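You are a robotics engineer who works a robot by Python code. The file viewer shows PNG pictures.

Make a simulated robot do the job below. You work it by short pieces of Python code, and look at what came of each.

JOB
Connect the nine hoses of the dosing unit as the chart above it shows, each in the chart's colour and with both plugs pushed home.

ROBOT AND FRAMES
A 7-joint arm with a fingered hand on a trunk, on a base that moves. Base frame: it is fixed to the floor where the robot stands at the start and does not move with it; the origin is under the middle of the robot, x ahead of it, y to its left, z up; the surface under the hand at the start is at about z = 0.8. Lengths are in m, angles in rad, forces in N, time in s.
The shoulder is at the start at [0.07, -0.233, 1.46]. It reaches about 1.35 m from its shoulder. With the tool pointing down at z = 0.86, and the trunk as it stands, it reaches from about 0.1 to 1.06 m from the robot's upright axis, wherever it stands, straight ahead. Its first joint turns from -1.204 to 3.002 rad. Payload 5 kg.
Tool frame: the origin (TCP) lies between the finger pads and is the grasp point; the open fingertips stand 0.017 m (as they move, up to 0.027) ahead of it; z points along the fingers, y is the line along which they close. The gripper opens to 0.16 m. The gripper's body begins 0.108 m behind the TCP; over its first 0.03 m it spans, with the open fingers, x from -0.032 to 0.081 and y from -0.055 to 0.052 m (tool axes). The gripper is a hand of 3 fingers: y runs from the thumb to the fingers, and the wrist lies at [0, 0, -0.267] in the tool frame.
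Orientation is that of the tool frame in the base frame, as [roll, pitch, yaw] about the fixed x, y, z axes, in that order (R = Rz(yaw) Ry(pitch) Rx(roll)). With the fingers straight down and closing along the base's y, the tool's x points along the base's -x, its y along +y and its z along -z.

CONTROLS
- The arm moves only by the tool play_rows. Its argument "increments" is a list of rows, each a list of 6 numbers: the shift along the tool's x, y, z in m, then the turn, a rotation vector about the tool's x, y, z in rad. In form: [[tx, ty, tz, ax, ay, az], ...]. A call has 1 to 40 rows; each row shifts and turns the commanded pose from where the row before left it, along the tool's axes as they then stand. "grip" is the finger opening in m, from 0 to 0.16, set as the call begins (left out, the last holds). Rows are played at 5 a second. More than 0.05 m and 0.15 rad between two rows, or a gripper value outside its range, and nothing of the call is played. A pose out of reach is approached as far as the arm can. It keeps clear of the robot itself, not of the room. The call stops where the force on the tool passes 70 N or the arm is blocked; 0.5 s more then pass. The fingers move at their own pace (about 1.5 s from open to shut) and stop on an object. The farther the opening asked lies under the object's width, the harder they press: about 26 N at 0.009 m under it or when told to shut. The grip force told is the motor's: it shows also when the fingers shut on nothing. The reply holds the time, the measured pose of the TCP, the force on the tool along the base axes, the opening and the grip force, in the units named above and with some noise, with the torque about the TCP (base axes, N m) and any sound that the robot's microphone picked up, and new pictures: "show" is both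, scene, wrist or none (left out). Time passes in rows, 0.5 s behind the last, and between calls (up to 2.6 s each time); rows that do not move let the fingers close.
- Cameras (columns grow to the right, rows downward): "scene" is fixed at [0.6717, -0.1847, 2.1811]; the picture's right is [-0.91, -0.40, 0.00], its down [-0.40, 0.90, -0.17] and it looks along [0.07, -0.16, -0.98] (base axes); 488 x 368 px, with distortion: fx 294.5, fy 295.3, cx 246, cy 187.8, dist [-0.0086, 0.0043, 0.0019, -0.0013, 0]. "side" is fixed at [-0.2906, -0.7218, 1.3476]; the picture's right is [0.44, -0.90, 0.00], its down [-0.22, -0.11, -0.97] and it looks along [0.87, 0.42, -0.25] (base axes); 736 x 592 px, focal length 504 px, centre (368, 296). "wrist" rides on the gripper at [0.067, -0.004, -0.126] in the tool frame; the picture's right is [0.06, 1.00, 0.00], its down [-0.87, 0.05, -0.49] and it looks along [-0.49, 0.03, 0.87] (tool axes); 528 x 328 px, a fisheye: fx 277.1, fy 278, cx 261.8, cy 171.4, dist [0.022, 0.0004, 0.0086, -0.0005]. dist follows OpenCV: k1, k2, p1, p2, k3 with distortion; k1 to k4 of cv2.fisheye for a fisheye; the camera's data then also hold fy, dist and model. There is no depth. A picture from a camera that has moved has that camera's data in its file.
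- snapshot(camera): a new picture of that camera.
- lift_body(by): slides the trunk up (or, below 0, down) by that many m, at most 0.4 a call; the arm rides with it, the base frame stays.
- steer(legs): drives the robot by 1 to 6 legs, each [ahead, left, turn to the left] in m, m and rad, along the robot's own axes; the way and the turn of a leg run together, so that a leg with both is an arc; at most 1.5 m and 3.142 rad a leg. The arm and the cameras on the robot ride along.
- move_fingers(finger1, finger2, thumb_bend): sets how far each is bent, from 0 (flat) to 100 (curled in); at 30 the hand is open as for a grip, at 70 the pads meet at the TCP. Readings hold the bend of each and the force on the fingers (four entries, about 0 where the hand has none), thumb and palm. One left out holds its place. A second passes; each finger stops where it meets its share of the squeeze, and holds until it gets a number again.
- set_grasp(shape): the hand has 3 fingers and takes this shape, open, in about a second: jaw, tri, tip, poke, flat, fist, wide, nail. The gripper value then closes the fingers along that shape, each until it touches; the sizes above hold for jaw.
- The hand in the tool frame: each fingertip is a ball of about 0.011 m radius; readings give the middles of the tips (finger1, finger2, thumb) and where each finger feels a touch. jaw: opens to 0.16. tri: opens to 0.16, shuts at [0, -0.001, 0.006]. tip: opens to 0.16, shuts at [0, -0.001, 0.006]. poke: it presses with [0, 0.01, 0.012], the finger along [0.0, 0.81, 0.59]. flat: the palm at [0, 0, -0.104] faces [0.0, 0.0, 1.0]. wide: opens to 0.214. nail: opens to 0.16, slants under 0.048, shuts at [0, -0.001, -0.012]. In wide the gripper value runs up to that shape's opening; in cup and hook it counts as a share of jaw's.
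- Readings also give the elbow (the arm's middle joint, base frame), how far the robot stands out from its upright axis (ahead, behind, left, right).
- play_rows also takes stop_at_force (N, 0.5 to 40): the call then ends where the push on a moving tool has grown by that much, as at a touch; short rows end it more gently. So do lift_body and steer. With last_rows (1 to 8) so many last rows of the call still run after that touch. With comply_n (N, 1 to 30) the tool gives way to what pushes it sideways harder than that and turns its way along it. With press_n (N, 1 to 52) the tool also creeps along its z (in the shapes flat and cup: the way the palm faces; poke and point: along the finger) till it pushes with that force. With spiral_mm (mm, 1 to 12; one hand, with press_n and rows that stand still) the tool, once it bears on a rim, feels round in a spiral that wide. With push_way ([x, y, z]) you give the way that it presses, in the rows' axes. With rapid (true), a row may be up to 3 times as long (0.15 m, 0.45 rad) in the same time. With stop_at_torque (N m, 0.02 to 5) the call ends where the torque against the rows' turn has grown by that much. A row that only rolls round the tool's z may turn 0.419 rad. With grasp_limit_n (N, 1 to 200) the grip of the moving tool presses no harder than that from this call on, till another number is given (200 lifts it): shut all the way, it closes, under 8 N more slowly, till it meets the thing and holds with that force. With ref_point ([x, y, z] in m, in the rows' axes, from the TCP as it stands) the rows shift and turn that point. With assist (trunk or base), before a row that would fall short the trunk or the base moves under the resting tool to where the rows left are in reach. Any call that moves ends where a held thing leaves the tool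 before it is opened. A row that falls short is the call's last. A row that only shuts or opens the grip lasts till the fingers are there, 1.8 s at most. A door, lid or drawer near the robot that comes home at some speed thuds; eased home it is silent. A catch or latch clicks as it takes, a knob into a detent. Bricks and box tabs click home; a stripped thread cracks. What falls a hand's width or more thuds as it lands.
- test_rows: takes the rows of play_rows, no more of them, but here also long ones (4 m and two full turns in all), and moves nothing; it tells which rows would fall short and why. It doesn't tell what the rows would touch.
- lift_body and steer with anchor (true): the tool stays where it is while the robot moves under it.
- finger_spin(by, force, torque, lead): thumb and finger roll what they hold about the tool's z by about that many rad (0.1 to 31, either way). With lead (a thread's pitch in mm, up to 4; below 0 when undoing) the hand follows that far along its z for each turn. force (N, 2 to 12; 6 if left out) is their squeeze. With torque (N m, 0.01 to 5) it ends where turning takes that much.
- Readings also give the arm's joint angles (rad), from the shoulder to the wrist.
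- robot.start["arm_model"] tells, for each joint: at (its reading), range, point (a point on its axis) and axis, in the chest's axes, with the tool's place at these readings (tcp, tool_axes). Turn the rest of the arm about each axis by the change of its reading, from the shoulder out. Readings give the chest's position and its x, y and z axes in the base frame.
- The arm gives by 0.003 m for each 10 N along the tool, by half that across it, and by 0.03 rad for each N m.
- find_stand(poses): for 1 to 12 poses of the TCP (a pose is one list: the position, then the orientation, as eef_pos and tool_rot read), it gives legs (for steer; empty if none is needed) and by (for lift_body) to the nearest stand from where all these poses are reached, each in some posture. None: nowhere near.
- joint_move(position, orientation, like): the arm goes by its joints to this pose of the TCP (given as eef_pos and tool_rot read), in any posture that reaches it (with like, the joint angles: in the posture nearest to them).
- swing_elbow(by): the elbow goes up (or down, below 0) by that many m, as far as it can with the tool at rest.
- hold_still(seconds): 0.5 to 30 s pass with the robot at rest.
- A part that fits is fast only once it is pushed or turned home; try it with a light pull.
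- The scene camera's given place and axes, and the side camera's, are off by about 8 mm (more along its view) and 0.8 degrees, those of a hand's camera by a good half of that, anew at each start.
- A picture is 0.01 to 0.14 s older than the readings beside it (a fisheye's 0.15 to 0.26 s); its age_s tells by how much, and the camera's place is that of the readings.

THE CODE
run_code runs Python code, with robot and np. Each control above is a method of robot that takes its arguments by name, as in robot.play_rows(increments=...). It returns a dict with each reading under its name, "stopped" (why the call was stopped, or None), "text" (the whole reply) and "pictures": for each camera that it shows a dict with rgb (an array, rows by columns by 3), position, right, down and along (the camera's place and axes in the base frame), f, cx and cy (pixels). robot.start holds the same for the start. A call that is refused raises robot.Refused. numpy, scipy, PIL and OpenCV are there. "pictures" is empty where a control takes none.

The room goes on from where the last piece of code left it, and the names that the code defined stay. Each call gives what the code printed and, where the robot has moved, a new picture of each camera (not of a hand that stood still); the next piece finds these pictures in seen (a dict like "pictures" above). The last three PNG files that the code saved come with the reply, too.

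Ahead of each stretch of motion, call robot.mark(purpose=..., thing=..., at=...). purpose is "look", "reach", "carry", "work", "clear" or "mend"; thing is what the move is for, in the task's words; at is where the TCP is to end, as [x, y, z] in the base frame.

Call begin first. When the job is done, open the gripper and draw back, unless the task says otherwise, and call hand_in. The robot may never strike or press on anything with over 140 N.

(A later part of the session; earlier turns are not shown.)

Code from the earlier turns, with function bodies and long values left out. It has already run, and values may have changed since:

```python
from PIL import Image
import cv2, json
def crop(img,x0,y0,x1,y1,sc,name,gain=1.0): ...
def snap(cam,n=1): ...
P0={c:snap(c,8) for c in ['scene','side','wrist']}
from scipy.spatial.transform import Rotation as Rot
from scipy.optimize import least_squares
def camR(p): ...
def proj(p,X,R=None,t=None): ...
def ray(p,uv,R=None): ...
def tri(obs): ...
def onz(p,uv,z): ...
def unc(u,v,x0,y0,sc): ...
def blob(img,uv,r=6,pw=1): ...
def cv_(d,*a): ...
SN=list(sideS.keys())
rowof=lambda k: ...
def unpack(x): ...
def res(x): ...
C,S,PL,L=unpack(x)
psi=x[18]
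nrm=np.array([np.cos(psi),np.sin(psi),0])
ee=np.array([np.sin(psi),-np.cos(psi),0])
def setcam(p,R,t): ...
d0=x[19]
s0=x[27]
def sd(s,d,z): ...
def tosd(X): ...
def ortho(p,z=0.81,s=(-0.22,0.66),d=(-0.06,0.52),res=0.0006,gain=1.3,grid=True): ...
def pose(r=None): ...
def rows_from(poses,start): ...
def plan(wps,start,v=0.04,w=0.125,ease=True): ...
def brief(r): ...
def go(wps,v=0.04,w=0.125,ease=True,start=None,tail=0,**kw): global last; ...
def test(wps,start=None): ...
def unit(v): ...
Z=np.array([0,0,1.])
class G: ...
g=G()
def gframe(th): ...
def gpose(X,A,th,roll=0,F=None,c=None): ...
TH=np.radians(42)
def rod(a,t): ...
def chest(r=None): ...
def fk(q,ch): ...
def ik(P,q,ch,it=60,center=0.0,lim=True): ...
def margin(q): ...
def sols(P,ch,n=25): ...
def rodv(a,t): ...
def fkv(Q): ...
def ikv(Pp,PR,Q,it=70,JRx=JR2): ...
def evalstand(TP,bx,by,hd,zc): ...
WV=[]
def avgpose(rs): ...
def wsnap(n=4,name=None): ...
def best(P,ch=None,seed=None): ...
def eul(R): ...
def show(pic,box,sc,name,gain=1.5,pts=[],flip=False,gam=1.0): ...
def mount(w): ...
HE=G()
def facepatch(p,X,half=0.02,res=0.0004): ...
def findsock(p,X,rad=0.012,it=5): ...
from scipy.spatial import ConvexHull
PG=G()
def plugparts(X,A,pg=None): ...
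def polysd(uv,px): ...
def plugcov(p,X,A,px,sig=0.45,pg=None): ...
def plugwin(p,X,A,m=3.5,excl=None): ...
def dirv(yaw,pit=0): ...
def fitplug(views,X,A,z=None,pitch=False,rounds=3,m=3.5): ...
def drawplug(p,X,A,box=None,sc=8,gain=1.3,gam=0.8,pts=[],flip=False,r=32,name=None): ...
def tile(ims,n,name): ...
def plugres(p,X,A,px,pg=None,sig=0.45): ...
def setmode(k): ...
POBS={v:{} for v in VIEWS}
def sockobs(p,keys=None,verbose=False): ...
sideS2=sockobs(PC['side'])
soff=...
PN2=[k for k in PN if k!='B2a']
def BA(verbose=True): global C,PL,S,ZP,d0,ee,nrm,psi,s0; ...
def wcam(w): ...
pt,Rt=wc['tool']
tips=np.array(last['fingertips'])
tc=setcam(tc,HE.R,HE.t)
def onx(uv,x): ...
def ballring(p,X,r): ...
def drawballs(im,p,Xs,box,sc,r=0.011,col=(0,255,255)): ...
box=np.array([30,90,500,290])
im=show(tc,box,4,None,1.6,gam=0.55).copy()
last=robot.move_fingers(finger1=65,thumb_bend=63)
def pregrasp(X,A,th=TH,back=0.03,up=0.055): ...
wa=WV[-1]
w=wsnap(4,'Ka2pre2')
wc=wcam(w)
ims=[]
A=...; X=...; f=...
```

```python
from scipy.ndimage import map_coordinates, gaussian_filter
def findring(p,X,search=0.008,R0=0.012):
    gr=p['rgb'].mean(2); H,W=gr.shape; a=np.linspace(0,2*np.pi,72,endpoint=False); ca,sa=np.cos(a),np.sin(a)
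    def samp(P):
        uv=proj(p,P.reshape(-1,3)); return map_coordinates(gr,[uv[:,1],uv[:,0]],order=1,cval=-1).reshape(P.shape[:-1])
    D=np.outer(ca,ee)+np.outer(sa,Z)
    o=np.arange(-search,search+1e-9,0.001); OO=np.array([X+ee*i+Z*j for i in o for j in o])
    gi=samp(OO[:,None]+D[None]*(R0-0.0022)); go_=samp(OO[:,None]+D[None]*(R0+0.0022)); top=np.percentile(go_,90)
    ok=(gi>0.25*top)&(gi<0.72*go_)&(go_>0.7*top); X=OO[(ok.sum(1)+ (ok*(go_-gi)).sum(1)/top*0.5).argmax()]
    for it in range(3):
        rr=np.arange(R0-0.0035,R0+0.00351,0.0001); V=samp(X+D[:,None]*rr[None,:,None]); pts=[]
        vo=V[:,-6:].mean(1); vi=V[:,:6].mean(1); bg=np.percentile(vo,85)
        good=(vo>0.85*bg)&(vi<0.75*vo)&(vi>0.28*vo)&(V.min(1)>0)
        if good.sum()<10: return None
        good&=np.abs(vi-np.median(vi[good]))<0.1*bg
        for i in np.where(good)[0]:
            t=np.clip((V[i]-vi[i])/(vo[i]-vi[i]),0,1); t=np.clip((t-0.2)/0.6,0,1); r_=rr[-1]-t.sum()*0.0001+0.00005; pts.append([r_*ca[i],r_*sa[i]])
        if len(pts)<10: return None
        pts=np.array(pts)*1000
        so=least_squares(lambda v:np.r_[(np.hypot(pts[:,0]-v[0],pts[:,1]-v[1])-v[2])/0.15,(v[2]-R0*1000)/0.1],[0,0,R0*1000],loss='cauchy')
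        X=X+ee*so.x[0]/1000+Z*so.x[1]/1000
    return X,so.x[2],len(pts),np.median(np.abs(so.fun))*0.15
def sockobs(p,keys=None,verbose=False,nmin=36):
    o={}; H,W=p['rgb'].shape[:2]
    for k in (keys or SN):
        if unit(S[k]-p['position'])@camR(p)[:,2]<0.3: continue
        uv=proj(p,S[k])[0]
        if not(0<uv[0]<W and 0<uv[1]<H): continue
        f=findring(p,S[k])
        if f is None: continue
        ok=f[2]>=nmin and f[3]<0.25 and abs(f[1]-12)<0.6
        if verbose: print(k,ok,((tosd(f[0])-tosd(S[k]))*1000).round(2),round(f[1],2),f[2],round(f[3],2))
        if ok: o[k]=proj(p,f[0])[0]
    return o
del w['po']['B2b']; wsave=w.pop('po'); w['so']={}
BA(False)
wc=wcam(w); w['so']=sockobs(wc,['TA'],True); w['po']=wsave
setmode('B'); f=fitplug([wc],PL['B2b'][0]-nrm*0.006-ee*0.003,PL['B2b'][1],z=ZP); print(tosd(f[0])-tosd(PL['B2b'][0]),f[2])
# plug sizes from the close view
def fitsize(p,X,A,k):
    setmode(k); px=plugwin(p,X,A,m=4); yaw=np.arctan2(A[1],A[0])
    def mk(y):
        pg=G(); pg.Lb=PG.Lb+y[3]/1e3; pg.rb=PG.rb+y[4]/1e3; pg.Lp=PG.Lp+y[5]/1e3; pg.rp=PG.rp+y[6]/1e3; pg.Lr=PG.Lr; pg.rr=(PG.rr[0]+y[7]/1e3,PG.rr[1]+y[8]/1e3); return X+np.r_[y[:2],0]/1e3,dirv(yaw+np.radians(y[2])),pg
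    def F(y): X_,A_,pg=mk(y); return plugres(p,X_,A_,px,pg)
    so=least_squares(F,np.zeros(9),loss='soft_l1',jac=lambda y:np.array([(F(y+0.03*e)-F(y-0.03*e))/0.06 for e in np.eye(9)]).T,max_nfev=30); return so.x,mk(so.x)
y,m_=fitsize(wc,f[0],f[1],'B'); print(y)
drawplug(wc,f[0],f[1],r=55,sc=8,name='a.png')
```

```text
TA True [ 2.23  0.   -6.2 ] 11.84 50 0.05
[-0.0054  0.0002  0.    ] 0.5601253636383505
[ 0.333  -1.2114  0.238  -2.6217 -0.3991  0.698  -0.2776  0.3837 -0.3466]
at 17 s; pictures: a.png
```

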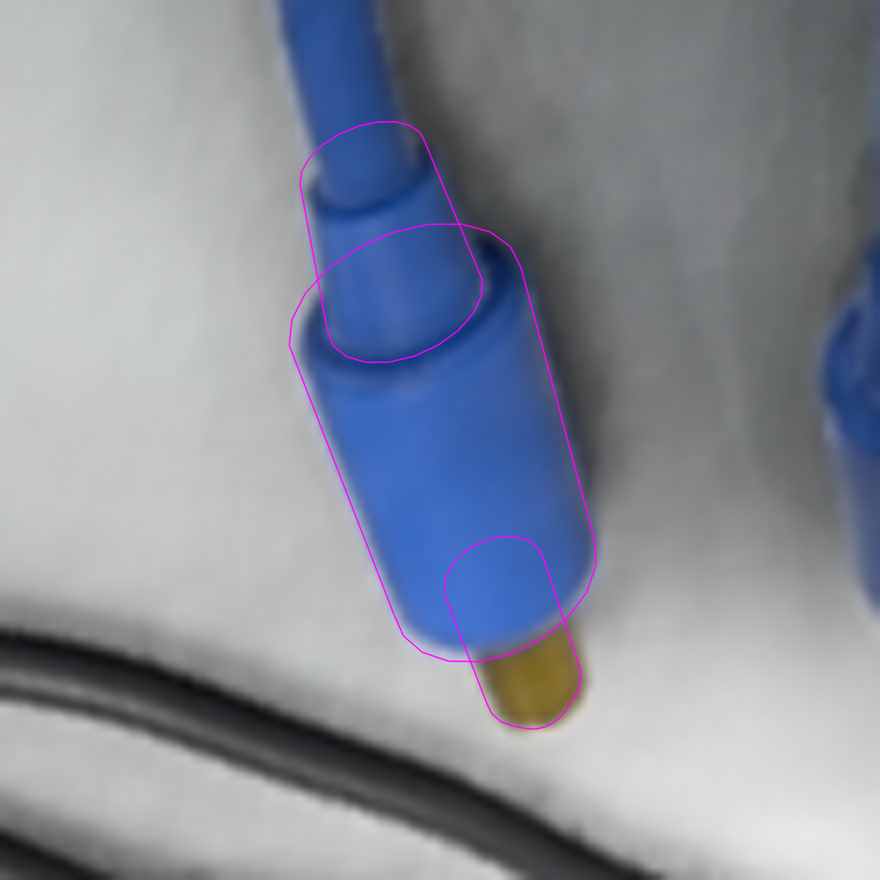

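```python
PG.Lb=0.0235; PG.rb=0.0072; PG.Lp=0.0145; PG.rp=0.0035; PG.rr=(0.0053,0.0035); PG.Lr=0.0105
w['po']={}
for k,off in [('Ka1',-nrm*0.006),('Ka2',-nrm*0.006),('B2b',-ee*0.005)]:
    setmode(k); f=fitplug([wc],PL[k][0]+off,PL[k][1],z=ZP); w['po'][k]=proj(wc,np.array([f[0]-f[1]*0.012,f[0]+f[1]*0.022])); print(k,(tosd(f[0])-tosd(PL[k][0]))*1000,f[2])
def BA(verbose=True,sp=0.0005,sr=0.0012,plugs=True):
    global C,S,PL,nrm,ee,d0,s0,psi,ZP
    VW=[w for w in WV if w.get('so') or w.get('po')]; nv=len(VW); npl=len(PN2)
    def up(x):
        Cc={c:(Rot.from_rotvec(x[6*i:6*i+3]).as_matrix()@camR(P0[c]),P0[c]['position']+x[6*i+3:6*i+6]) for i,c in enumerate(['scene','side'])}
        hR=Rot.from_rotvec(x[12:15]).as_matrix()@HE.R0; ht=HE.t0+x[15:18]
        ps=x[18]; n=dirv(ps); e=dirv(ps-np.pi/2)
        Ss={k:n*x[19+rowof(k)]+e*x[27+i]+Z*x[23+rowof(k)] for i,k in enumerate(SN)}
        pl=x[46:46+3*npl].reshape(-1,3); Pp={k:(np.array([pl[i,0],pl[i,1],x[45]]),dirv(pl[i,2])) for i,k in enumerate(PN2)}
        return Cc,hR,ht,Ss,Pp,x[46+3*npl:-3].reshape(-1,6),x[-3:]
    def f(x,rep=False):
        Cc,hR,ht,Ss,Pp,dv,intr=up(x); r=[]
        def add(p,R,t,so,po,ws,wp,nm):
            a=[]
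            if so: a.append((proj(p,np.array([Ss[k] for k in so]),R,t)-np.array(list(so.values()))).ravel()/ws)
            if po: a.append((proj(p,np.array([Pp[k][0]+Pp[k][1]*t_ for k in po for t_ in(-0.012,0.022)]),R,t)-np.vstack(list(po.values()))).ravel()/wp)
            if rep: print(nm,[round(float(np.sqrt(np.mean(b**2))),2) for b in a],end='; ')
            r.extend(a)
        add(P0['side'],*Cc['side'],sideS2,POBS['side'],0.1,0.4,'side'); add(P0['scene'],*Cc['scene'],{},POBS['scene'],1,0.25,'scene')
        for w,e in zip(VW,dv):
            Rt=camR(w)@HE.R0.T; pt=w['position']-Rt@HE.t0+e[3:]; Rt=Rot.from_rotvec(e[:3]).as_matrix()@Rt
            q=dict(w); q['cx']=w['cx']+intr[0]; q['cy']=w['cy']+intr[1]; q['f']=w['f']*(1+intr[2]); q['fy']=w['fy']*(1+intr[2])
            add(q,Rt@hR,pt+Rt@ht,w.get('so'),w.get('po'),0.15,0.35 if pt[2]>1.0 else 0.9,w['name']); r.append(e/np.r_[[sr]*3,[sp]*3])
        for i in range(3):
            k=0.55 if i==2 else 1; r.append(x[6*i:6*i+6]/np.r_[[0.009*k]*3,[0.006*k]*3])
        r.append((x[20:23]-x[19])/0.001); r.append(intr/[0.5,0.5,0.001])
        sv=x[27:45]-np.array([soff[k] for k in SN]); r.append((sv[:12]-sv[:12].mean())/0.0001); r.append((sv[12:15]-sv[12:15].mean())/0.0001); r.append((sv[15:]-sv[15:].mean())/0.0001)
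        return np.concatenate(r)
    x0=np.r_[np.zeros(18),psi,[S['W1']@nrm]*4,[S[k][2] for k in('W1','M1H','WASH','TA')],[S[k]@ee for k in SN],0.81,np.ravel([[PL[k][0][0],PL[k][0][1],np.arctan2(PL[k][1][1],PL[k][1][0])] for k in PN2]),np.zeros(6*nv+3)]
    so=least_squares(f,x0,loss='soft_l1',x_scale='jac'); x=so.x; f(x,verbose)
    Cc,HE.R,HE.t,S,Pp,dv,intr=up(x); C.update(Cc); PL.update(Pp); psi=x[18]; nrm=dirv(psi); ee=dirv(psi-np.pi/2); d0=x[20]; s0=S['M1H']@ee; ZP=x[45]; HE.intr=intr
    sg=np.sqrt(np.diag(np.linalg.inv(so.jac.T@so.jac)))
    if verbose:
        print(); print(x[:18].reshape(3,6),'\nsig',sg[12:18],'intr',intr); print('psi',np.degrees(psi),'d',x[19:23],sg[20],'z',x[23:27],'zp',ZP,sg[45]); print(np.array([tosd(S[k])[0]-soff[k] for k in SN])*1000); print(dv*1000)
BA()
```

```text
Ka1 [1.0522 7.0468 0.    ] 0.36251410207125095
Ka2 [-1.5442  6.2565  0.    ] 0.3058189126570401
B2b [-4.7833 -0.2168  0.    ] 0.45135447352845787
side [0.47, 0.9]; scene [0.64]; start [0.37, 0.28]; v1 [0.38, 0.39]; v2 [0.34, 0.5]; Ka2pre2 [0.6, 0.86]; 
[[ 0.0037  0.0048 -0.0019  0.0004  0.0017 -0.0092]
 [-0.0008 -0.0065  0.0074 -0.0054  0.0001  0.0056]
 [ 0.0006 -0.0032  0.0017  0.002   0.0005  0.0071]] 
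sig [0.0017 0.0023 0.0022 0.0014 0.0024 0.0029] intr [ 0.1086 -0.1844 -0.0003]
psi -21.34303998553713 d [0.8797 0.8799 0.8801 0.8801] 0.0014978723745670886 z [1.1715 1.0268 0.8849 0.8878] zp 0.8086424923915179 0.0029362059050922623
[-0.0256 -0.0122  0.0054  0.      0.0166  0.0353 -0.01    0.0439  0.037  -0.0372  0.0159  0.0196  0.4589  0.4171  0.4373  0.1707  0.1522  0.1596]
[[-0.9843  0.7417 -0.3041 -0.3899 -0.6539 -0.1736]
 [ 0.1963 -1.0644 -0.2519  0.1678  0.6763  0.1322]
 [ 0.2289 -0.3728 -0.0235  0.5183 -1.2361 -1.0909]
 [-0.2481  0.1648  0.7935 -0.2008  0.9974  4.7144]]
at 17 s; pictures: none, as the robot has not moved
```

```python
last=robot.move_fingers(thumb_bend=60); brief(last); print(last['fingertips'])
wold=w; w=wsnap(4,'Ka2pre3'); wc=wcam(w); print(w['position']-wold['position'])
w['so']=sockobs(wc,['TA'],True,nmin=25); w['po']={}
for k,off in [('Ka1',-nrm*0.004),('Ka2',-nrm*0.004),('B2b',-ee*0.003)]:
    setmode(k); f=fitplug([wc],PL[k][0]+off,PL[k][1],z=ZP); w['po'][k]=proj(wc,np.array([f[0]-f[1]*0.012,f[0]+f[1]*0.022])); print(k,(tosd(f[0])-tosd(PL[k][0]))*1000,f[2],w['po'][k][0]-wold['po'][k][0])
```

```text
t 17.5 stop None pos [ 0.6296 -0.4598  0.8745] sd [0.3245 0.1261 0.8745] F [-0.4, -1.0, 0.1] M [0.02, 0.0, 0.02] open 0.0311 ff [0.1, 0.0, 0.0, 0.1, 0.0, 0.1] bend [65.0, 100.0, 61.0] q [0.62, 1.299, -1.323, 1.822, -0.288, -0.909, 0.97]
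  > mean force: [0.2, 0.19, -0.05]
[[0.015, 0.0207, 0.0063], [-0.0147, -0.0249, -0.0529], [0.0, -0.0217, -0.0041]]
[0.0001 0.0002 0.0004]
TA True [-1.61  0.   -0.66] 12.03 51 0.06
Ka1 [-1.3454  1.0146  0.    ] 0.5172701434811936 [4.0351 2.6291]
Ka2 [-1.4098  0.7862  0.    ] 0.44474300948937656 [2.6639 3.3365]
B2b [-0.3946  0.8671  0.    ] 0.42479008517817074 [-3.7436  4.5854]
at 18 s; pictures: scene, wrist, side
```

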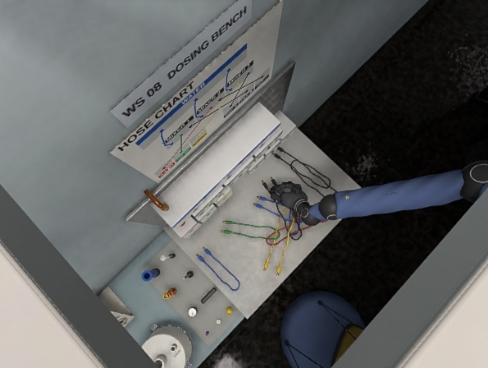

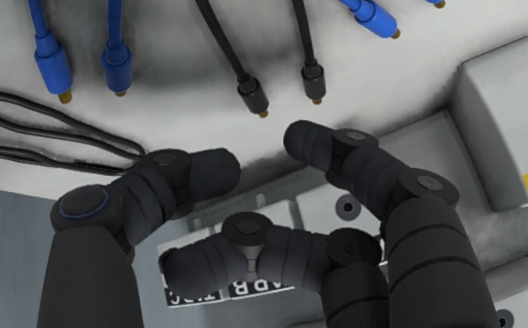

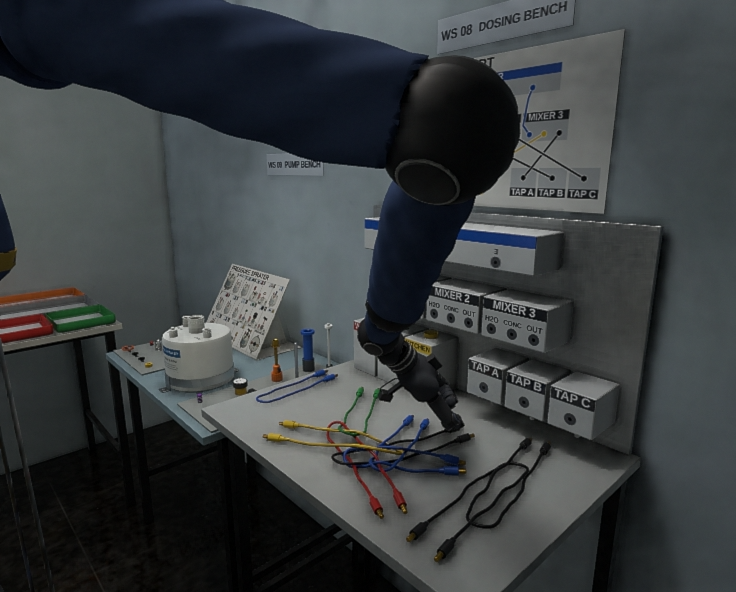

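```python
wold['so']={}; wold['po']={}
last=robot.move_fingers(thumb_bend=48); brief(last); print(last['fingertips'])
```

```text
t 18.4 stop None pos [ 0.6295 -0.4598  0.8745] sd [0.3245 0.1262 0.8745] F [0.2, -0.2, 0.1] M [0.02, 0.03, -0.02] open 0.0515 ff [0.1, 0.1, 0.0, 0.0, 0.0, 0.0] bend [65.0, 100.0, 43.0] q [0.62, 1.299, -1.323, 1.822, -0.288, -0.909, 0.97]
  > mean force: [-0.19, 0.05, -0.03]
[[0.015, 0.0207, 0.0063], [-0.0147, -0.0249, -0.0529], [0.0, -0.0436, -0.0006]]
at 18 s; pictures: scene, wrist, side
```

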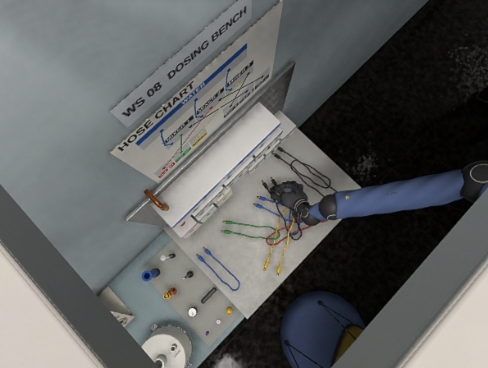

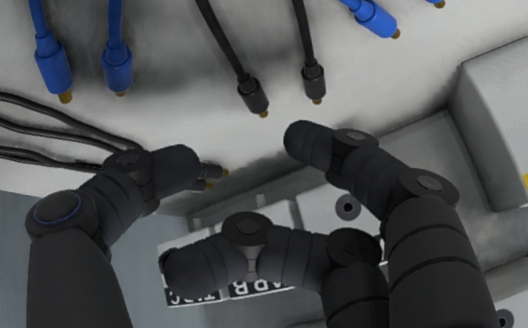

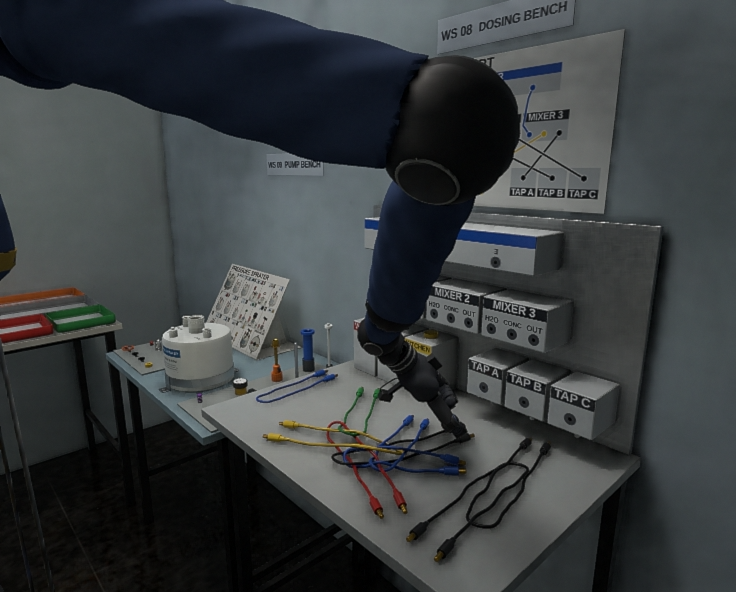

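```python
robot.mark(purpose='mend',thing='thumb shape for the pinch',at=[float(v) for v in pose()[0]])
last=robot.move_fingers(thumb_bend=30); brief(last); print(last['fingertips']); print(last.keys())
```

```text
t 19.7 stop None pos [ 0.6296 -0.4598  0.8745] sd [0.3245 0.1261 0.8745] F [0.2, 1.2, -0.1] M [0.01, 0.0, -0.01] open 0.0944 ff [0.0, 0.0, 0.0, 0.0, 0.0, 0.0] bend [65.0, 100.0, 29.0] q [0.62, 1.299, -1.323, 1.822, -0.288, -0.909, 0.97]
  > mean force: [0.06, -0.15, 0.22]
[[0.015, 0.0207, 0.0063], [-0.0147, -0.0249, -0.0529], [0.0003, -0.0878, 0.006]]
dict_keys(['stopped', 'text', 'time', 'eef_pos', 'tool_rot', 'wrist_force', 'mean force', 'moment', 'opening', 'finger_force', 'shape', 'bend', 'finger forces', 'fingertips', 'joint angles', 'elbow', 'trunk travel left (down, up)', 'robot x, y, heading', 'stands out', 'chest position', 'chest axes', 'pictures'])
at 20 s; pictures: scene, wrist, side
```

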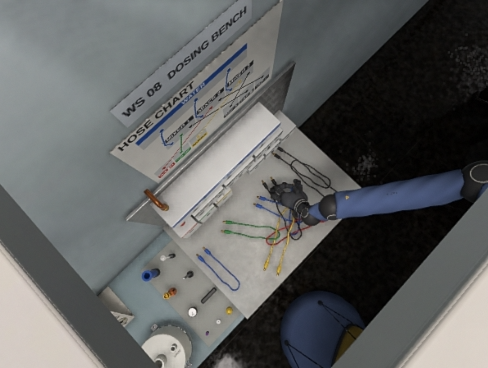

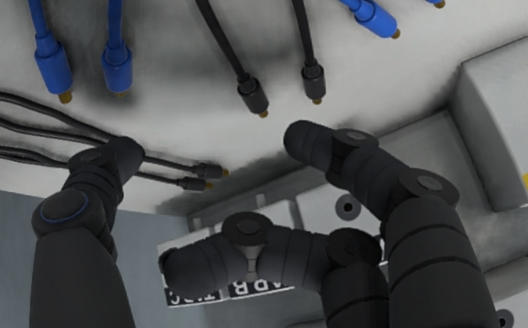

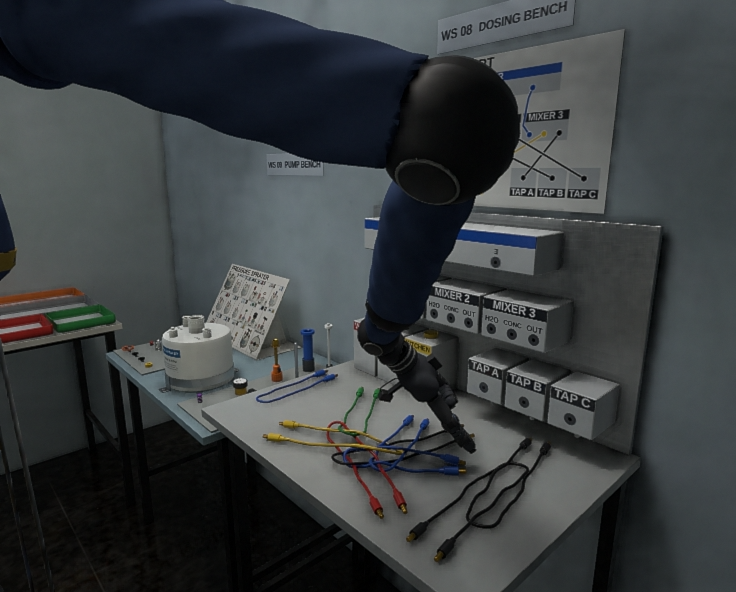

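```python
last=robot.move_fingers(thumb_bend=62); print(last['time'],last['bend'],last['fingertips'])
last=robot.hold_still(seconds=1.0); print(last['time'],last['bend'],last['fingertips'])
```

```text
21.0 [65.0, 100.0, 32.0] [[0.015, 0.0207, 0.0063], [-0.0147, -0.0249, -0.0529], [-0.0006, -0.0584, 0.0126]]
22.0 [65.0, 100.0, 33.0] [[0.015, 0.0207, 0.0063], [-0.0147, -0.0249, -0.0529], [0.0001, -0.0491, 0.013]]
at 22 s; pictures: scene, wrist, side
```

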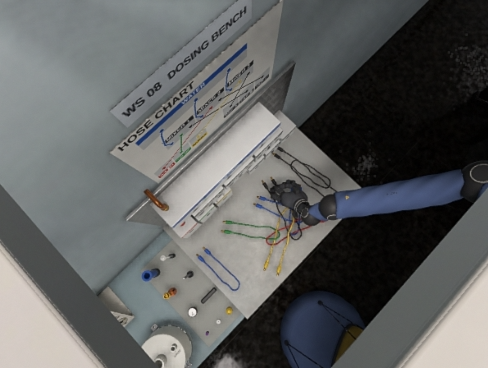

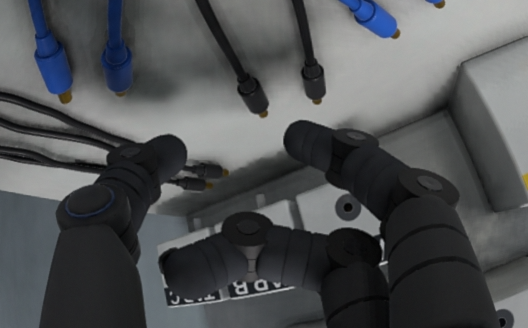

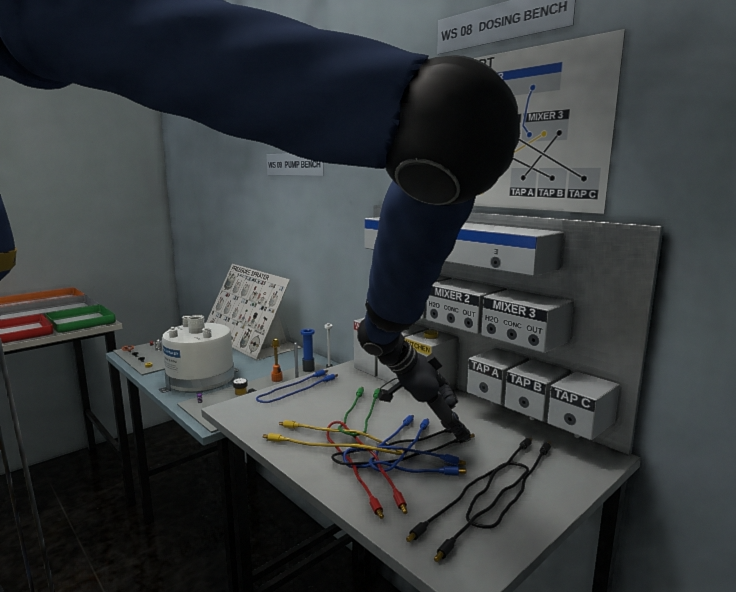

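```python
for i in range(3):
    last=robot.hold_still(seconds=0.7); print(last['time'],last['bend'],last['fingertips'][2],last['finger forces'],last['opening'])
```

```text
22.7 [65.0, 100.0, 34.0] [-0.0004, -0.0423, 0.0094] [0.1, 0.1, 0.0, 0.0, 0.0, 0.0] 0.0498
23.4 [65.0, 100.0, 37.0] [-0.0004, -0.0357, 0.0067] [0.0, 0.0, 0.0, 0.1, 0.0, 0.1] 0.0423
24.1 [65.0, 100.0, 40.0] [0.0001, -0.0268, 0.0033] [0.0, 0.1, 0.1, 0.1, 0.1, 0.0] 0.0347
at 24 s; pictures: scene, wrist, side
```

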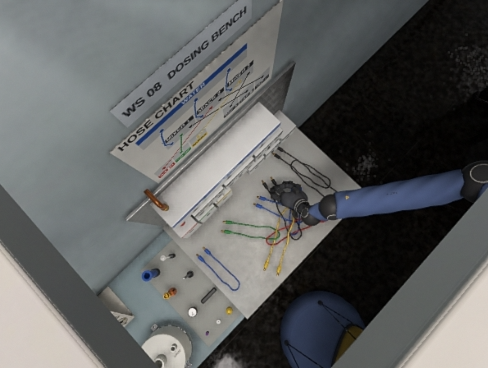

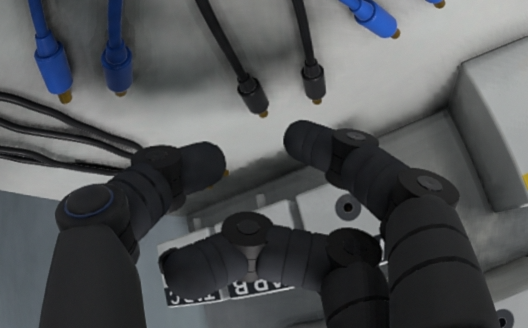

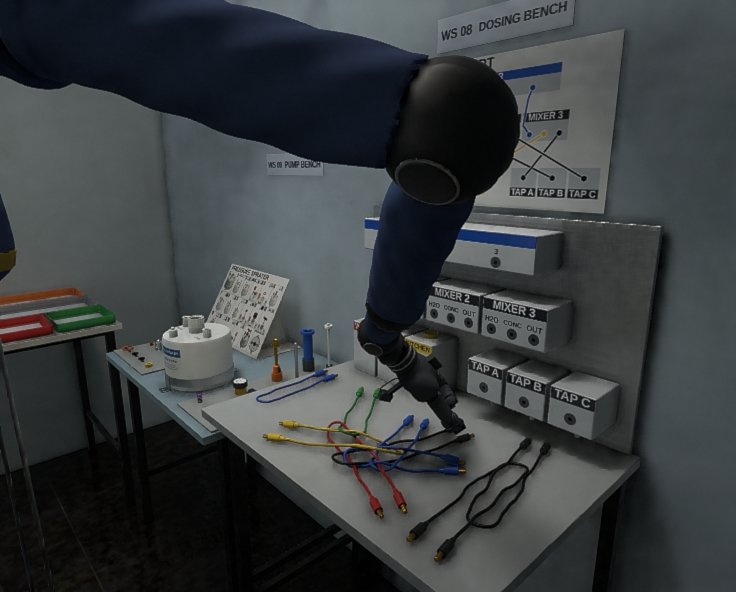

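```python
for i in range(3):
    last=robot.hold_still(seconds=0.8); print(last['time'],last['bend'],last['fingertips'][2],last['finger forces'],last['opening'])
w=wsnap(4,'f2'); tc=setcam(wcam(w),HE.R,HE.t); tips=np.array(last['fingertips'])
box=np.array([30,90,500,310]); im=show(tc,box,4,None,1.6,gam=0.55).copy(); drawballs(im,tc,tips,box,4); Image.fromarray(im).save('a.png')
```

```text
24.9 [65.0, 100.0, 63.0] [0.0009, -0.018, -0.0032] [0.0, 0.0, 0.0, 0.0, 0.1, 0.0] 0.0279
25.7 [65.0, 100.0, 63.0] [0.0006, -0.0178, -0.0041] [0.0, 0.0, 0.0, 0.1, 0.0, 0.0] 0.0275
26.5 [65.0, 100.0, 63.0] [0.0006, -0.0178, -0.0041] [0.1, 0.0, 0.1, 0.0, 0.0, 0.0] 0.0275
at 26 s; pictures: scene, wrist, side, a.png
```

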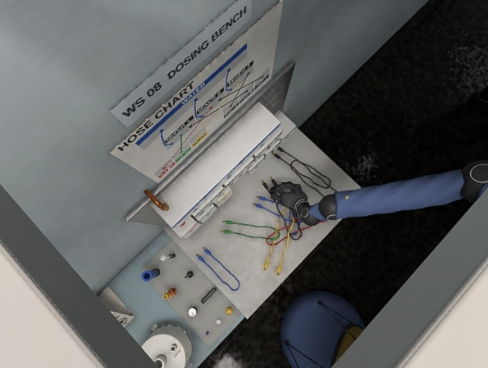

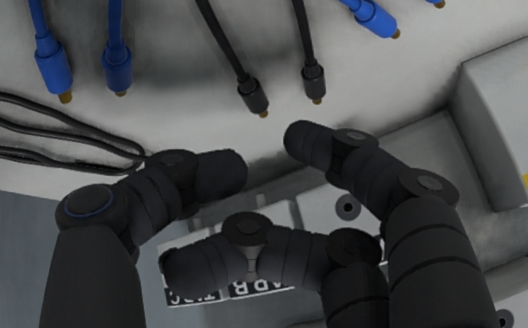

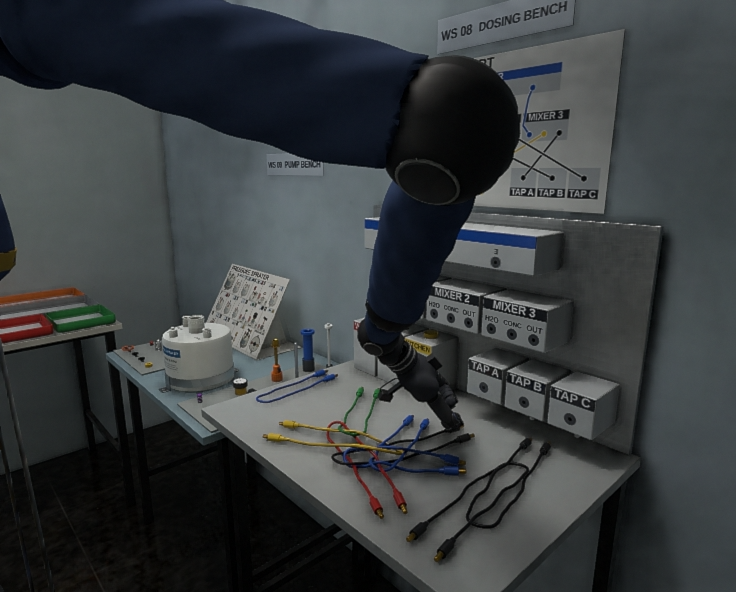

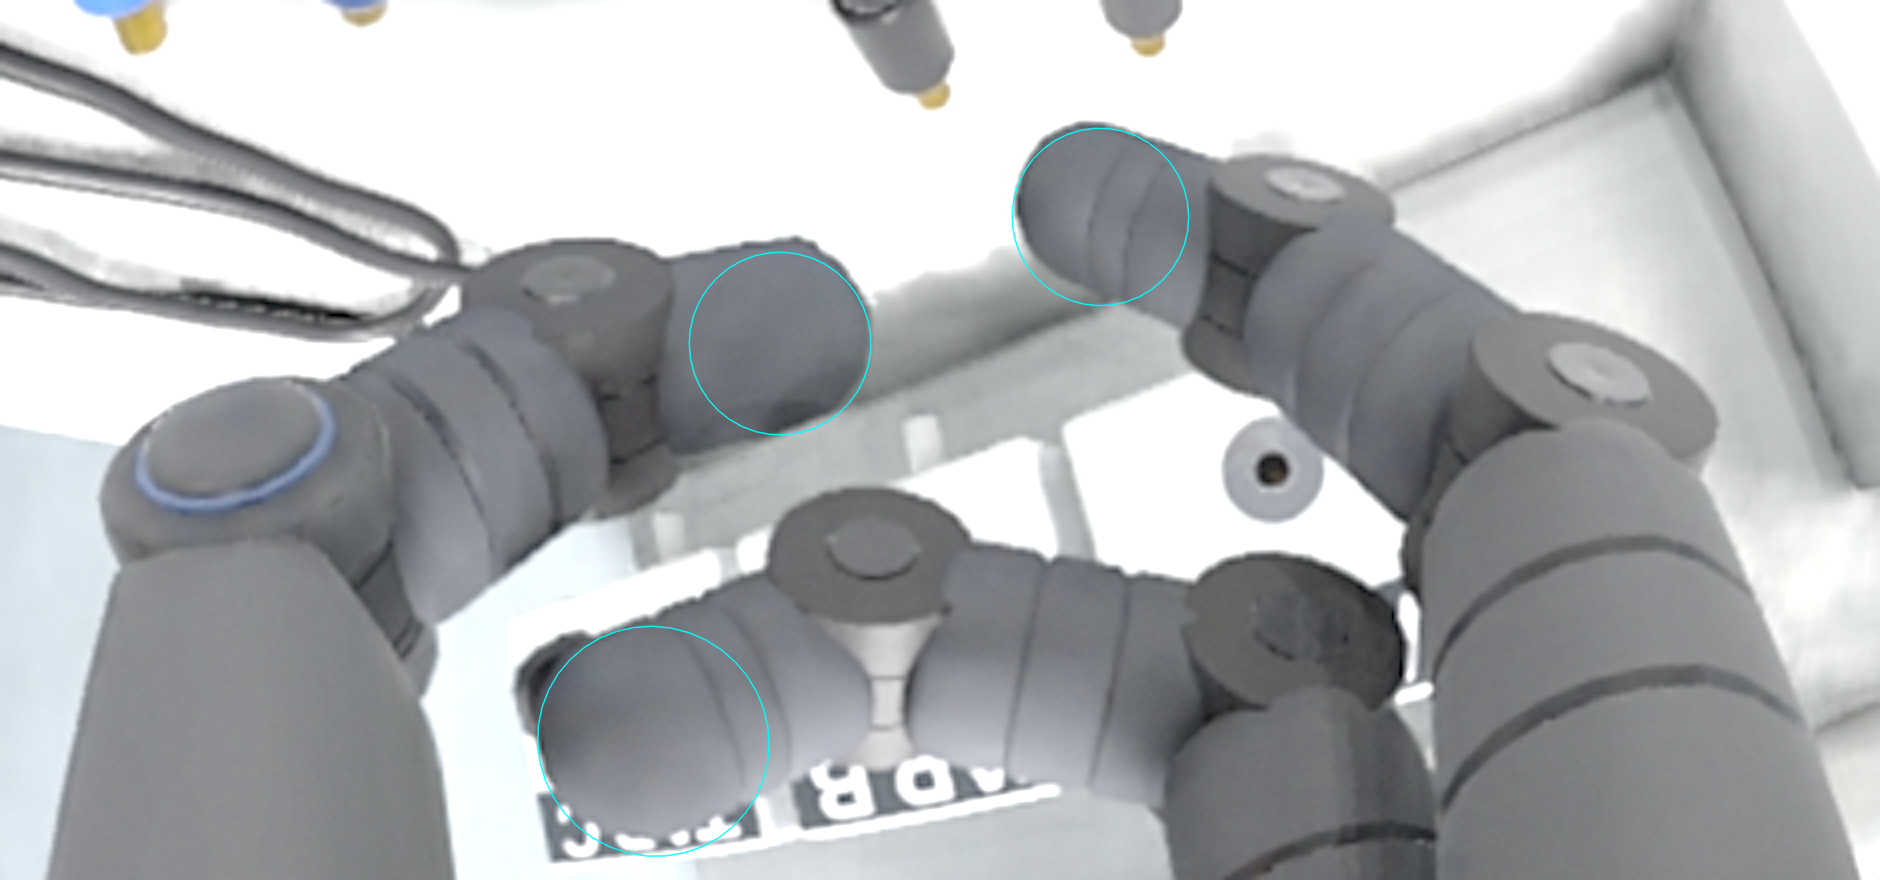

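```python
last=robot.play_rows(increments=[[0.]*6]*6,grip=0.033); print(last['time'],last['shape'],last['bend'],last['fingertips'],last['finger forces'],last['opening'])
```

```text
29.6 tip [62.0, 62.0, 62.0] [[0.0152, 0.0262, 0.0071], [-0.0151, 0.0258, 0.006], [0.0001, -0.0283, 0.0048]] [0.0, 0.1, 0.0, 0.1, 0.0, 0.0] 0.0332
at 30 s; pictures: scene, wrist, side
```

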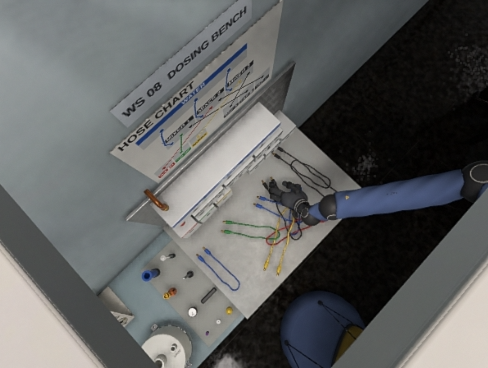

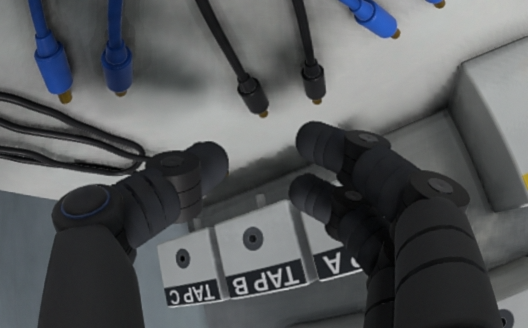

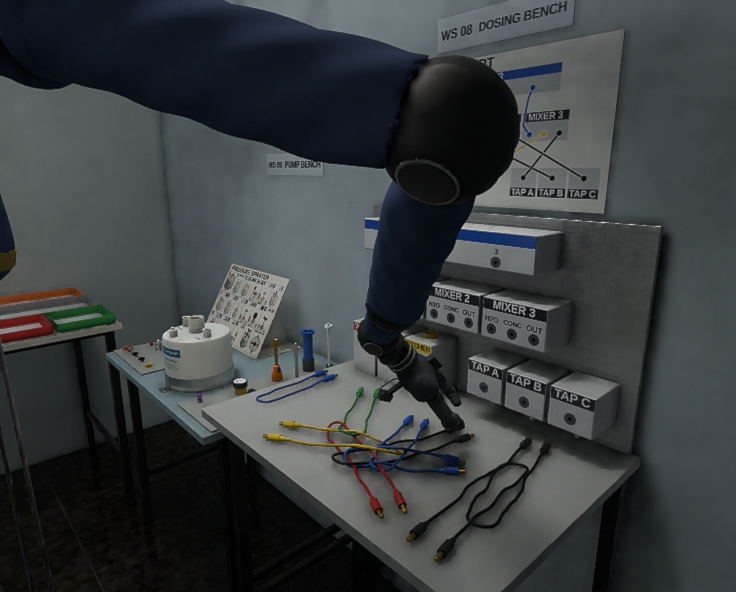

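```python
w=wsnap(4,'v3'); wc=wcam(w); w['so']=sockobs(wc,['TB','TC'],True)
last=robot.move_fingers(finger1=69,finger2=100); print(last['time'],last['shape'],last['bend'],last['fingertips'],last['finger forces'],last['opening'])
last=robot.hold_still(seconds=1.2); print(last['time'],last['shape'],last['bend'],last['fingertips'],last['finger forces'],last['opening'])
BA()
```

```text
TB True [-0.91  0.   -0.46] 12.09 72 0.05
TC True [-0.08  0.   -0.21] 12.05 72 0.06
30.9 fingers [69.0, 86.0, 62.0] [[0.0148, 0.0129, 0.006], [-0.0148, -0.0203, -0.0205], [0.0001, -0.0283, 0.0048]] [0.0, 0.1, 0.0, 0.1, 0.0, 0.0] 0.0287
32.1 fingers [69.0, 96.0, 39.0] [[0.0142, 0.0121, 0.006], [-0.0154, -0.0269, -0.0441], [0.0, -0.0288, 0.0043]] [0.0, 0.0, 0.0, 0.1, 0.0, 0.0] 0.0288
side [0.48, 0.9]; scene [0.64]; start [0.33, 0.3]; v1 [0.38, 0.39]; v2 [0.31, 0.54]; Ka2pre3 [0.47, 0.38]; v3 [0.56]; 
[[ 0.0046  0.0045 -0.0022  0.0007  0.0021 -0.0087]
 [-0.0004 -0.0063  0.0073 -0.0041  0.0018  0.0061]
 [ 0.0003 -0.0036  0.0025  0.0012  0.0016  0.0074]] 
sig [0.0017 0.0023 0.0021 0.0009 0.0023 0.0027] intr [ 0.0715 -0.1834 -0.0009]
psi -21.379802205304703 d [0.8798 0.8799 0.8801 0.8802] 0.0011369774025540482 z [1.1719 1.0274 0.8856 0.8883] zp 0.809446387723942 0.0026617889318792513
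[-0.0154 -0.0076  0.0026  0.      0.0166  0.0338 -0.0054  0.0454  0.0298 -0.0506 -0.007  -0.0079  0.446   0.4094  0.4301 -0.0438 -0.0516 -0.0221]
[[-1.1145  0.8596  0.1907 -0.3518 -0.2416  0.0735]
 [-0.0678 -1.049   0.2006  0.2351  1.1073  0.2837]
 [-0.0395  0.1063  0.424   0.1815 -0.0776 -1.34  ]
 [ 0.1653 -1.1713 -0.6812 -0.2341 -0.023   0.0967]
 [ 0.3349 -0.1591  0.2907  0.1399 -0.1741  0.0592]]
at 32 s; pictures: scene, wrist, side
```

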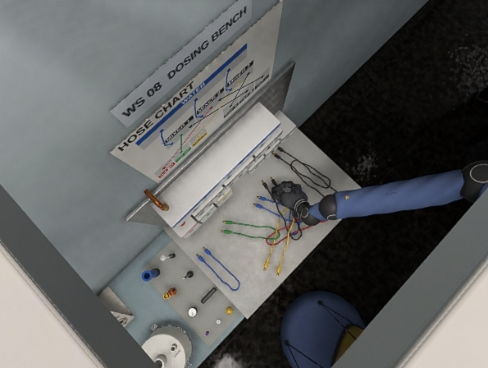

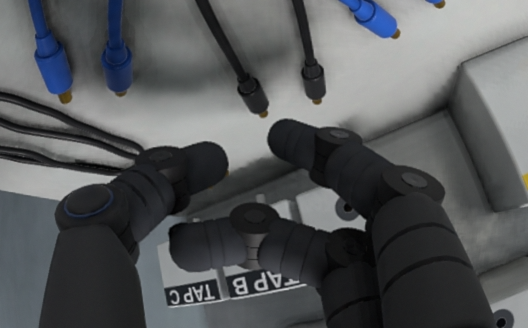

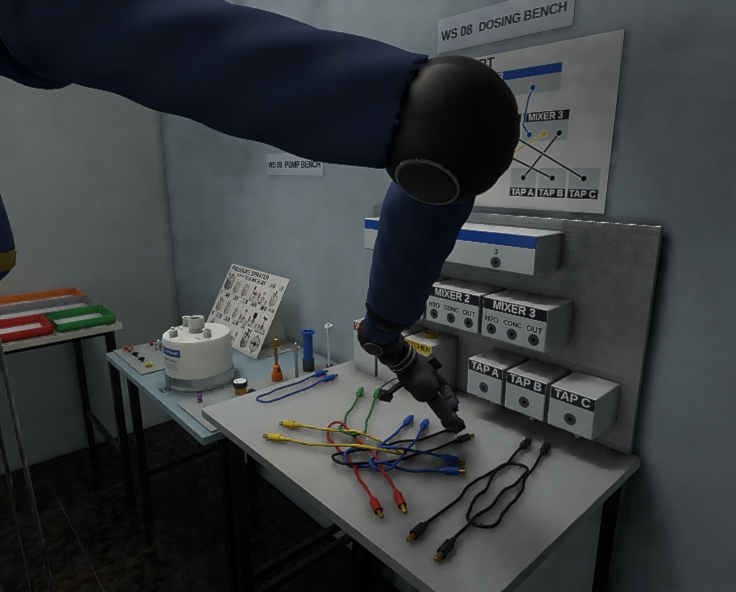

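```python
for i in range(2):
    last=robot.hold_still(seconds=1.2); print(last['time'],last['shape'],last['bend'],last['fingertips'],last['finger forces'],last['opening'])
```

```text
33.3 fingers [69.0, 100.0, 39.0] [[0.0142, 0.0121, 0.006], [-0.0155, -0.0252, -0.0533], [0.0, -0.0288, 0.0043]] [0.1, 0.1, 0.0, 0.0, 0.1, 0.0] 0.0288
34.5 fingers [69.0, 100.0, 39.0] [[0.0142, 0.0121, 0.006], [-0.0155, -0.0252, -0.0533], [0.0, -0.0288, 0.0043]] [0.0, 0.0, 0.0, 0.0, 0.0, 0.0] 0.0288
at 34 s; pictures: scene, wrist, side
```

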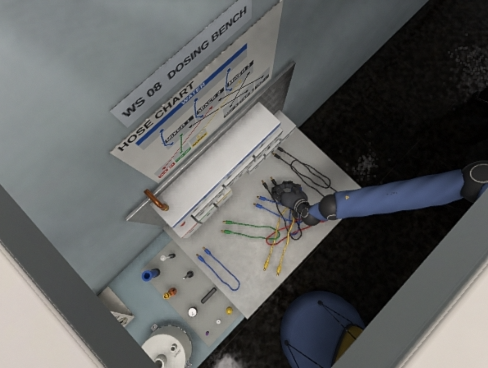

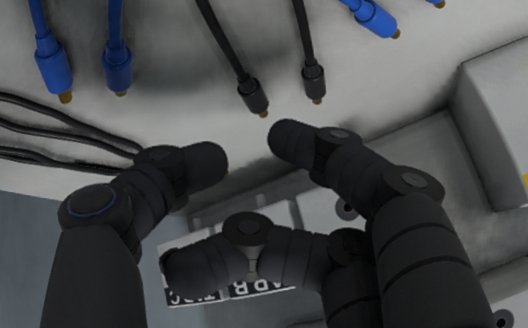

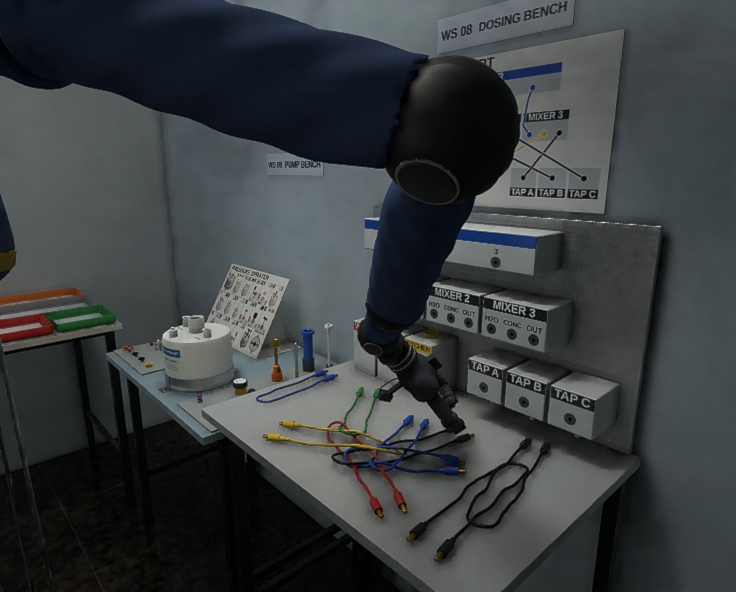

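```python
g.T=np.array([0,-0.0286,0.0045]); g.Fc=np.array([0.015,0.004,0.003]); g.c=(g.T+g.Fc)/2; g.u=unit(g.Fc-g.T)
TB_=0.005   # pinch this far behind the body's middle
def grasppose(X,A,z,th=TH,side=0.002):
    A=unit([A[0],A[1],0]); U=np.cross(Z,A); P=X-A*TB_-U*side; P=np.array([P[0],P[1],z]); return gpose(P,A,th)
def pinch(r=None):
    p,R=pose(r); return p+R@g.c
X,A=PL['Ka2']; print(tosd(X),A)
robot.mark(purpose='reach',thing='plug of the black hose for TAP A',at=[float(v) for v in grasppose(X,A,0.812)[0]])
go([grasppose(X,A,0.845),grasppose(X,A,0.821)],v=0.02)
go([grasppose(X,A,0.806)],v=0.002,ease=False,stop_at_force=2.5,tail=0); print(pinch(),last['text'])
```

```text
[0.3315 0.0953 0.8094] [ 0.8227 -0.5684  0.    ]
t 36.1 stop None pos [ 0.6608 -0.4725  0.832 ] sd [0.3267 0.0923 0.832 ] F [0.1, -0.3, -0.4] M [0.01, 0.0, -0.01] open 0.0288 ff [0.0, 0.0, 0.1, 0.0, 0.0, 0.1] bend [69.0, 100.0, 39.0] q [0.614, 1.206, -1.316, 1.684, -0.265, -0.908, 0.941]
  > joints allow a turn about the tool's z of: [4.538, -4.538]
t 37.7 stop stopped in row 6: the force on the tool changed by as much as was asked; the commanded pose now lies on the row's line, as far along as the tool got pos [ 0.6627 -0.4711  0.8256] sd [0.3248 0.0911 0.8256] F [0.0, -0.4, 1.2] M [-0.01, 0.02, 0.01] open 0.0286 ff [0.1, 0.0, 0.1, 0.0, 0.6, 0.0] bend [69.0, 100.0, 39.0] q [0.611, 1.196, -1.314, 1.67, -0.272, -0.909, 0.939]
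  > touch: [-, -, [0.0064, -0.0261, 0.0191]]
  > joints allow a turn about the tool's z of: [4.538, -4.538]
  > stopped in row 6: the force on the tool changed by as much as was asked; the commanded pose now lies on the row's line, as far along as the tool got
[ 0.6526 -0.4742  0.8151] time: 37.7
eef_pos: [0.6627, -0.4711, 0.8256]
tool_rot: [2.821, 0.676, 1.98]
wrist_force: [0.0, -0.4, 1.2]
moment: [-0.01, 0.02, 0.01]
opening: 0.0286
finger_force: 0.0
shape: fingers
bend: [69.0, 100.0, 39.0]
finger forces: [0.1, 0.0, 0.1, 0.0, 0.6, 0.0]
fingertips: [[0.0142, 0.0121, 0.006], [-0.0155, -0.0252, -0.0533], [0.0004, -0.028, 0.0056]]
touch: [-, -, [0.0064, -0.0261, 0.0191]]
joint angles: [0.611, 1.196, -1.314, 1.67, -0.272, -0.909, 0.939]
elbow: [0.1633, -0.5518, 1.3484]
joints allow a turn about the tool's z of: [4.538, -4.538]
trunk travel left (down, up): [-0.929, 0.011]
robot x, y, heading: [-0.0509, 0.1935, 0.0]
stands out: [0.744, 0.28, 0.28, 0.837]
chest position: [-0.0449, 0.1817, 1.5379]
chest axes: [[1.0, -0.0004, -0.0029], [0.0004, 1.0, 0.006], [0.0029, -0.006, 1.0]]
stopped in row 6: the force on the tool changed by as much as was asked; the commanded pose now lies on the row's line, as far along as the tool got
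at 38 s; pictures: scene, wrist, side
```

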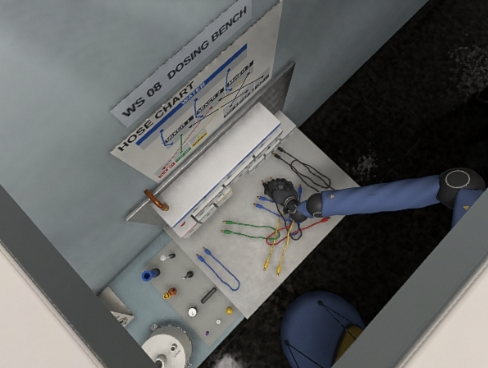

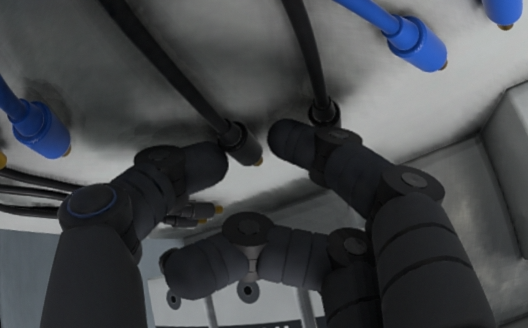

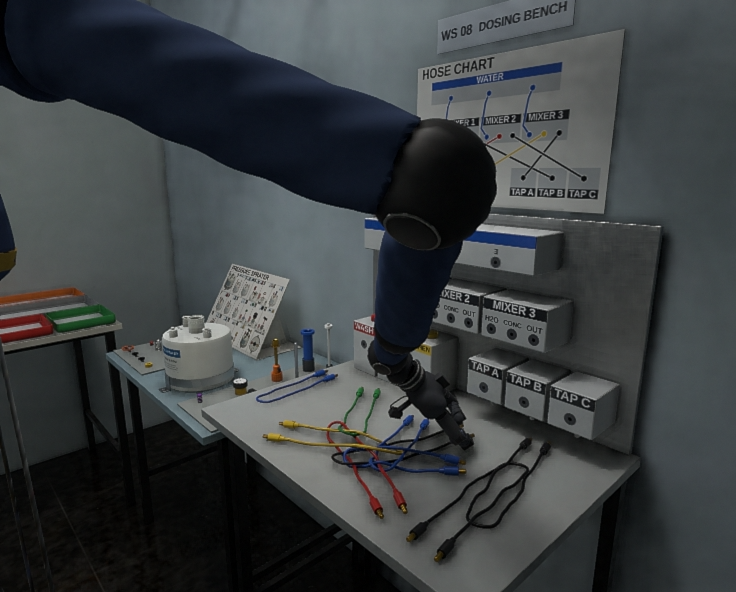

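```python
p,R=pose(); print('touch',p+R@np.array([0.0064,-0.0261,0.0191]),'f1 nail',p+R@(np.array(last['fingertips'][0])+[0.006,-0.0023,0.0138]),[p+R@np.array(t) for t in last['fingertips']])
w=wsnap(4,'Ka2at'); wc=wcam(w); print(wc['tool'][0]-p)
def fingermask(pic,r=0.0115):
    pt,Rt=pic['tool']; H,W=pic['rgb'].shape[:2]; m=np.zeros((H,W),np.uint8); tp=pic['tips']
    for t,dd in [(tp[0],np.array([0,0.022,-0.012])),(tp[2],np.array([0,-0.018,-0.014]))]:
        uv=np.vstack([proj(pic,ballring(pic,pt+Rt@(t+dd*k),r)) for k in(0,1)]); cv2.fillConvexPoly(m,np.round(uv[ConvexHull(uv).vertices]).astype(np.int32),1)
    return m>0
wc['excl']=fingermask(wc); setmode('K')
for z in(0.8075,0.8095):
    f=fitplug([wc],*PL['Ka2'],z=z); print(z,tosd(f[0]),f[1],f[2]); P=pinch(); print('rel',(P-f[0])@f[1],(P-f[0])@np.cross(Z,f[1]))
box=np.array([170,90,370,210]); im=drawplug(wc,f[0],f[1],box=box,sc=8,gam=0.6,gain=1.4).copy(); drawballs(im,wc,[p+R@np.array(t) for t in last['fingertips']],box,8); Image.fromarray(im[::-1,::-1]).save('a.png')
```

```text
touch [ 0.6501 -0.4891  0.801 ] f1 nail [ 0.6746 -0.4595  0.8007] [array([ 0.671 , -0.4567,  0.8152]), array([ 0.6195, -0.4739,  0.8686]), array([ 0.6433, -0.4888,  0.8143])]
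[-0.0003  0.0006 -0.0002]
0.8075 [0.3317 0.0907 0.8075] [ 0.8381 -0.5455  0.    ] 0.4044585556256465
rel -0.008581418561385884 -0.0013868054100965933
0.8095 [0.3291 0.0954 0.8095] [ 0.8331 -0.5531  0.    ] 0.3977488496173717
rel -0.0033959359618933103 -0.00297897147627557
at 38 s; pictures: a.png
```

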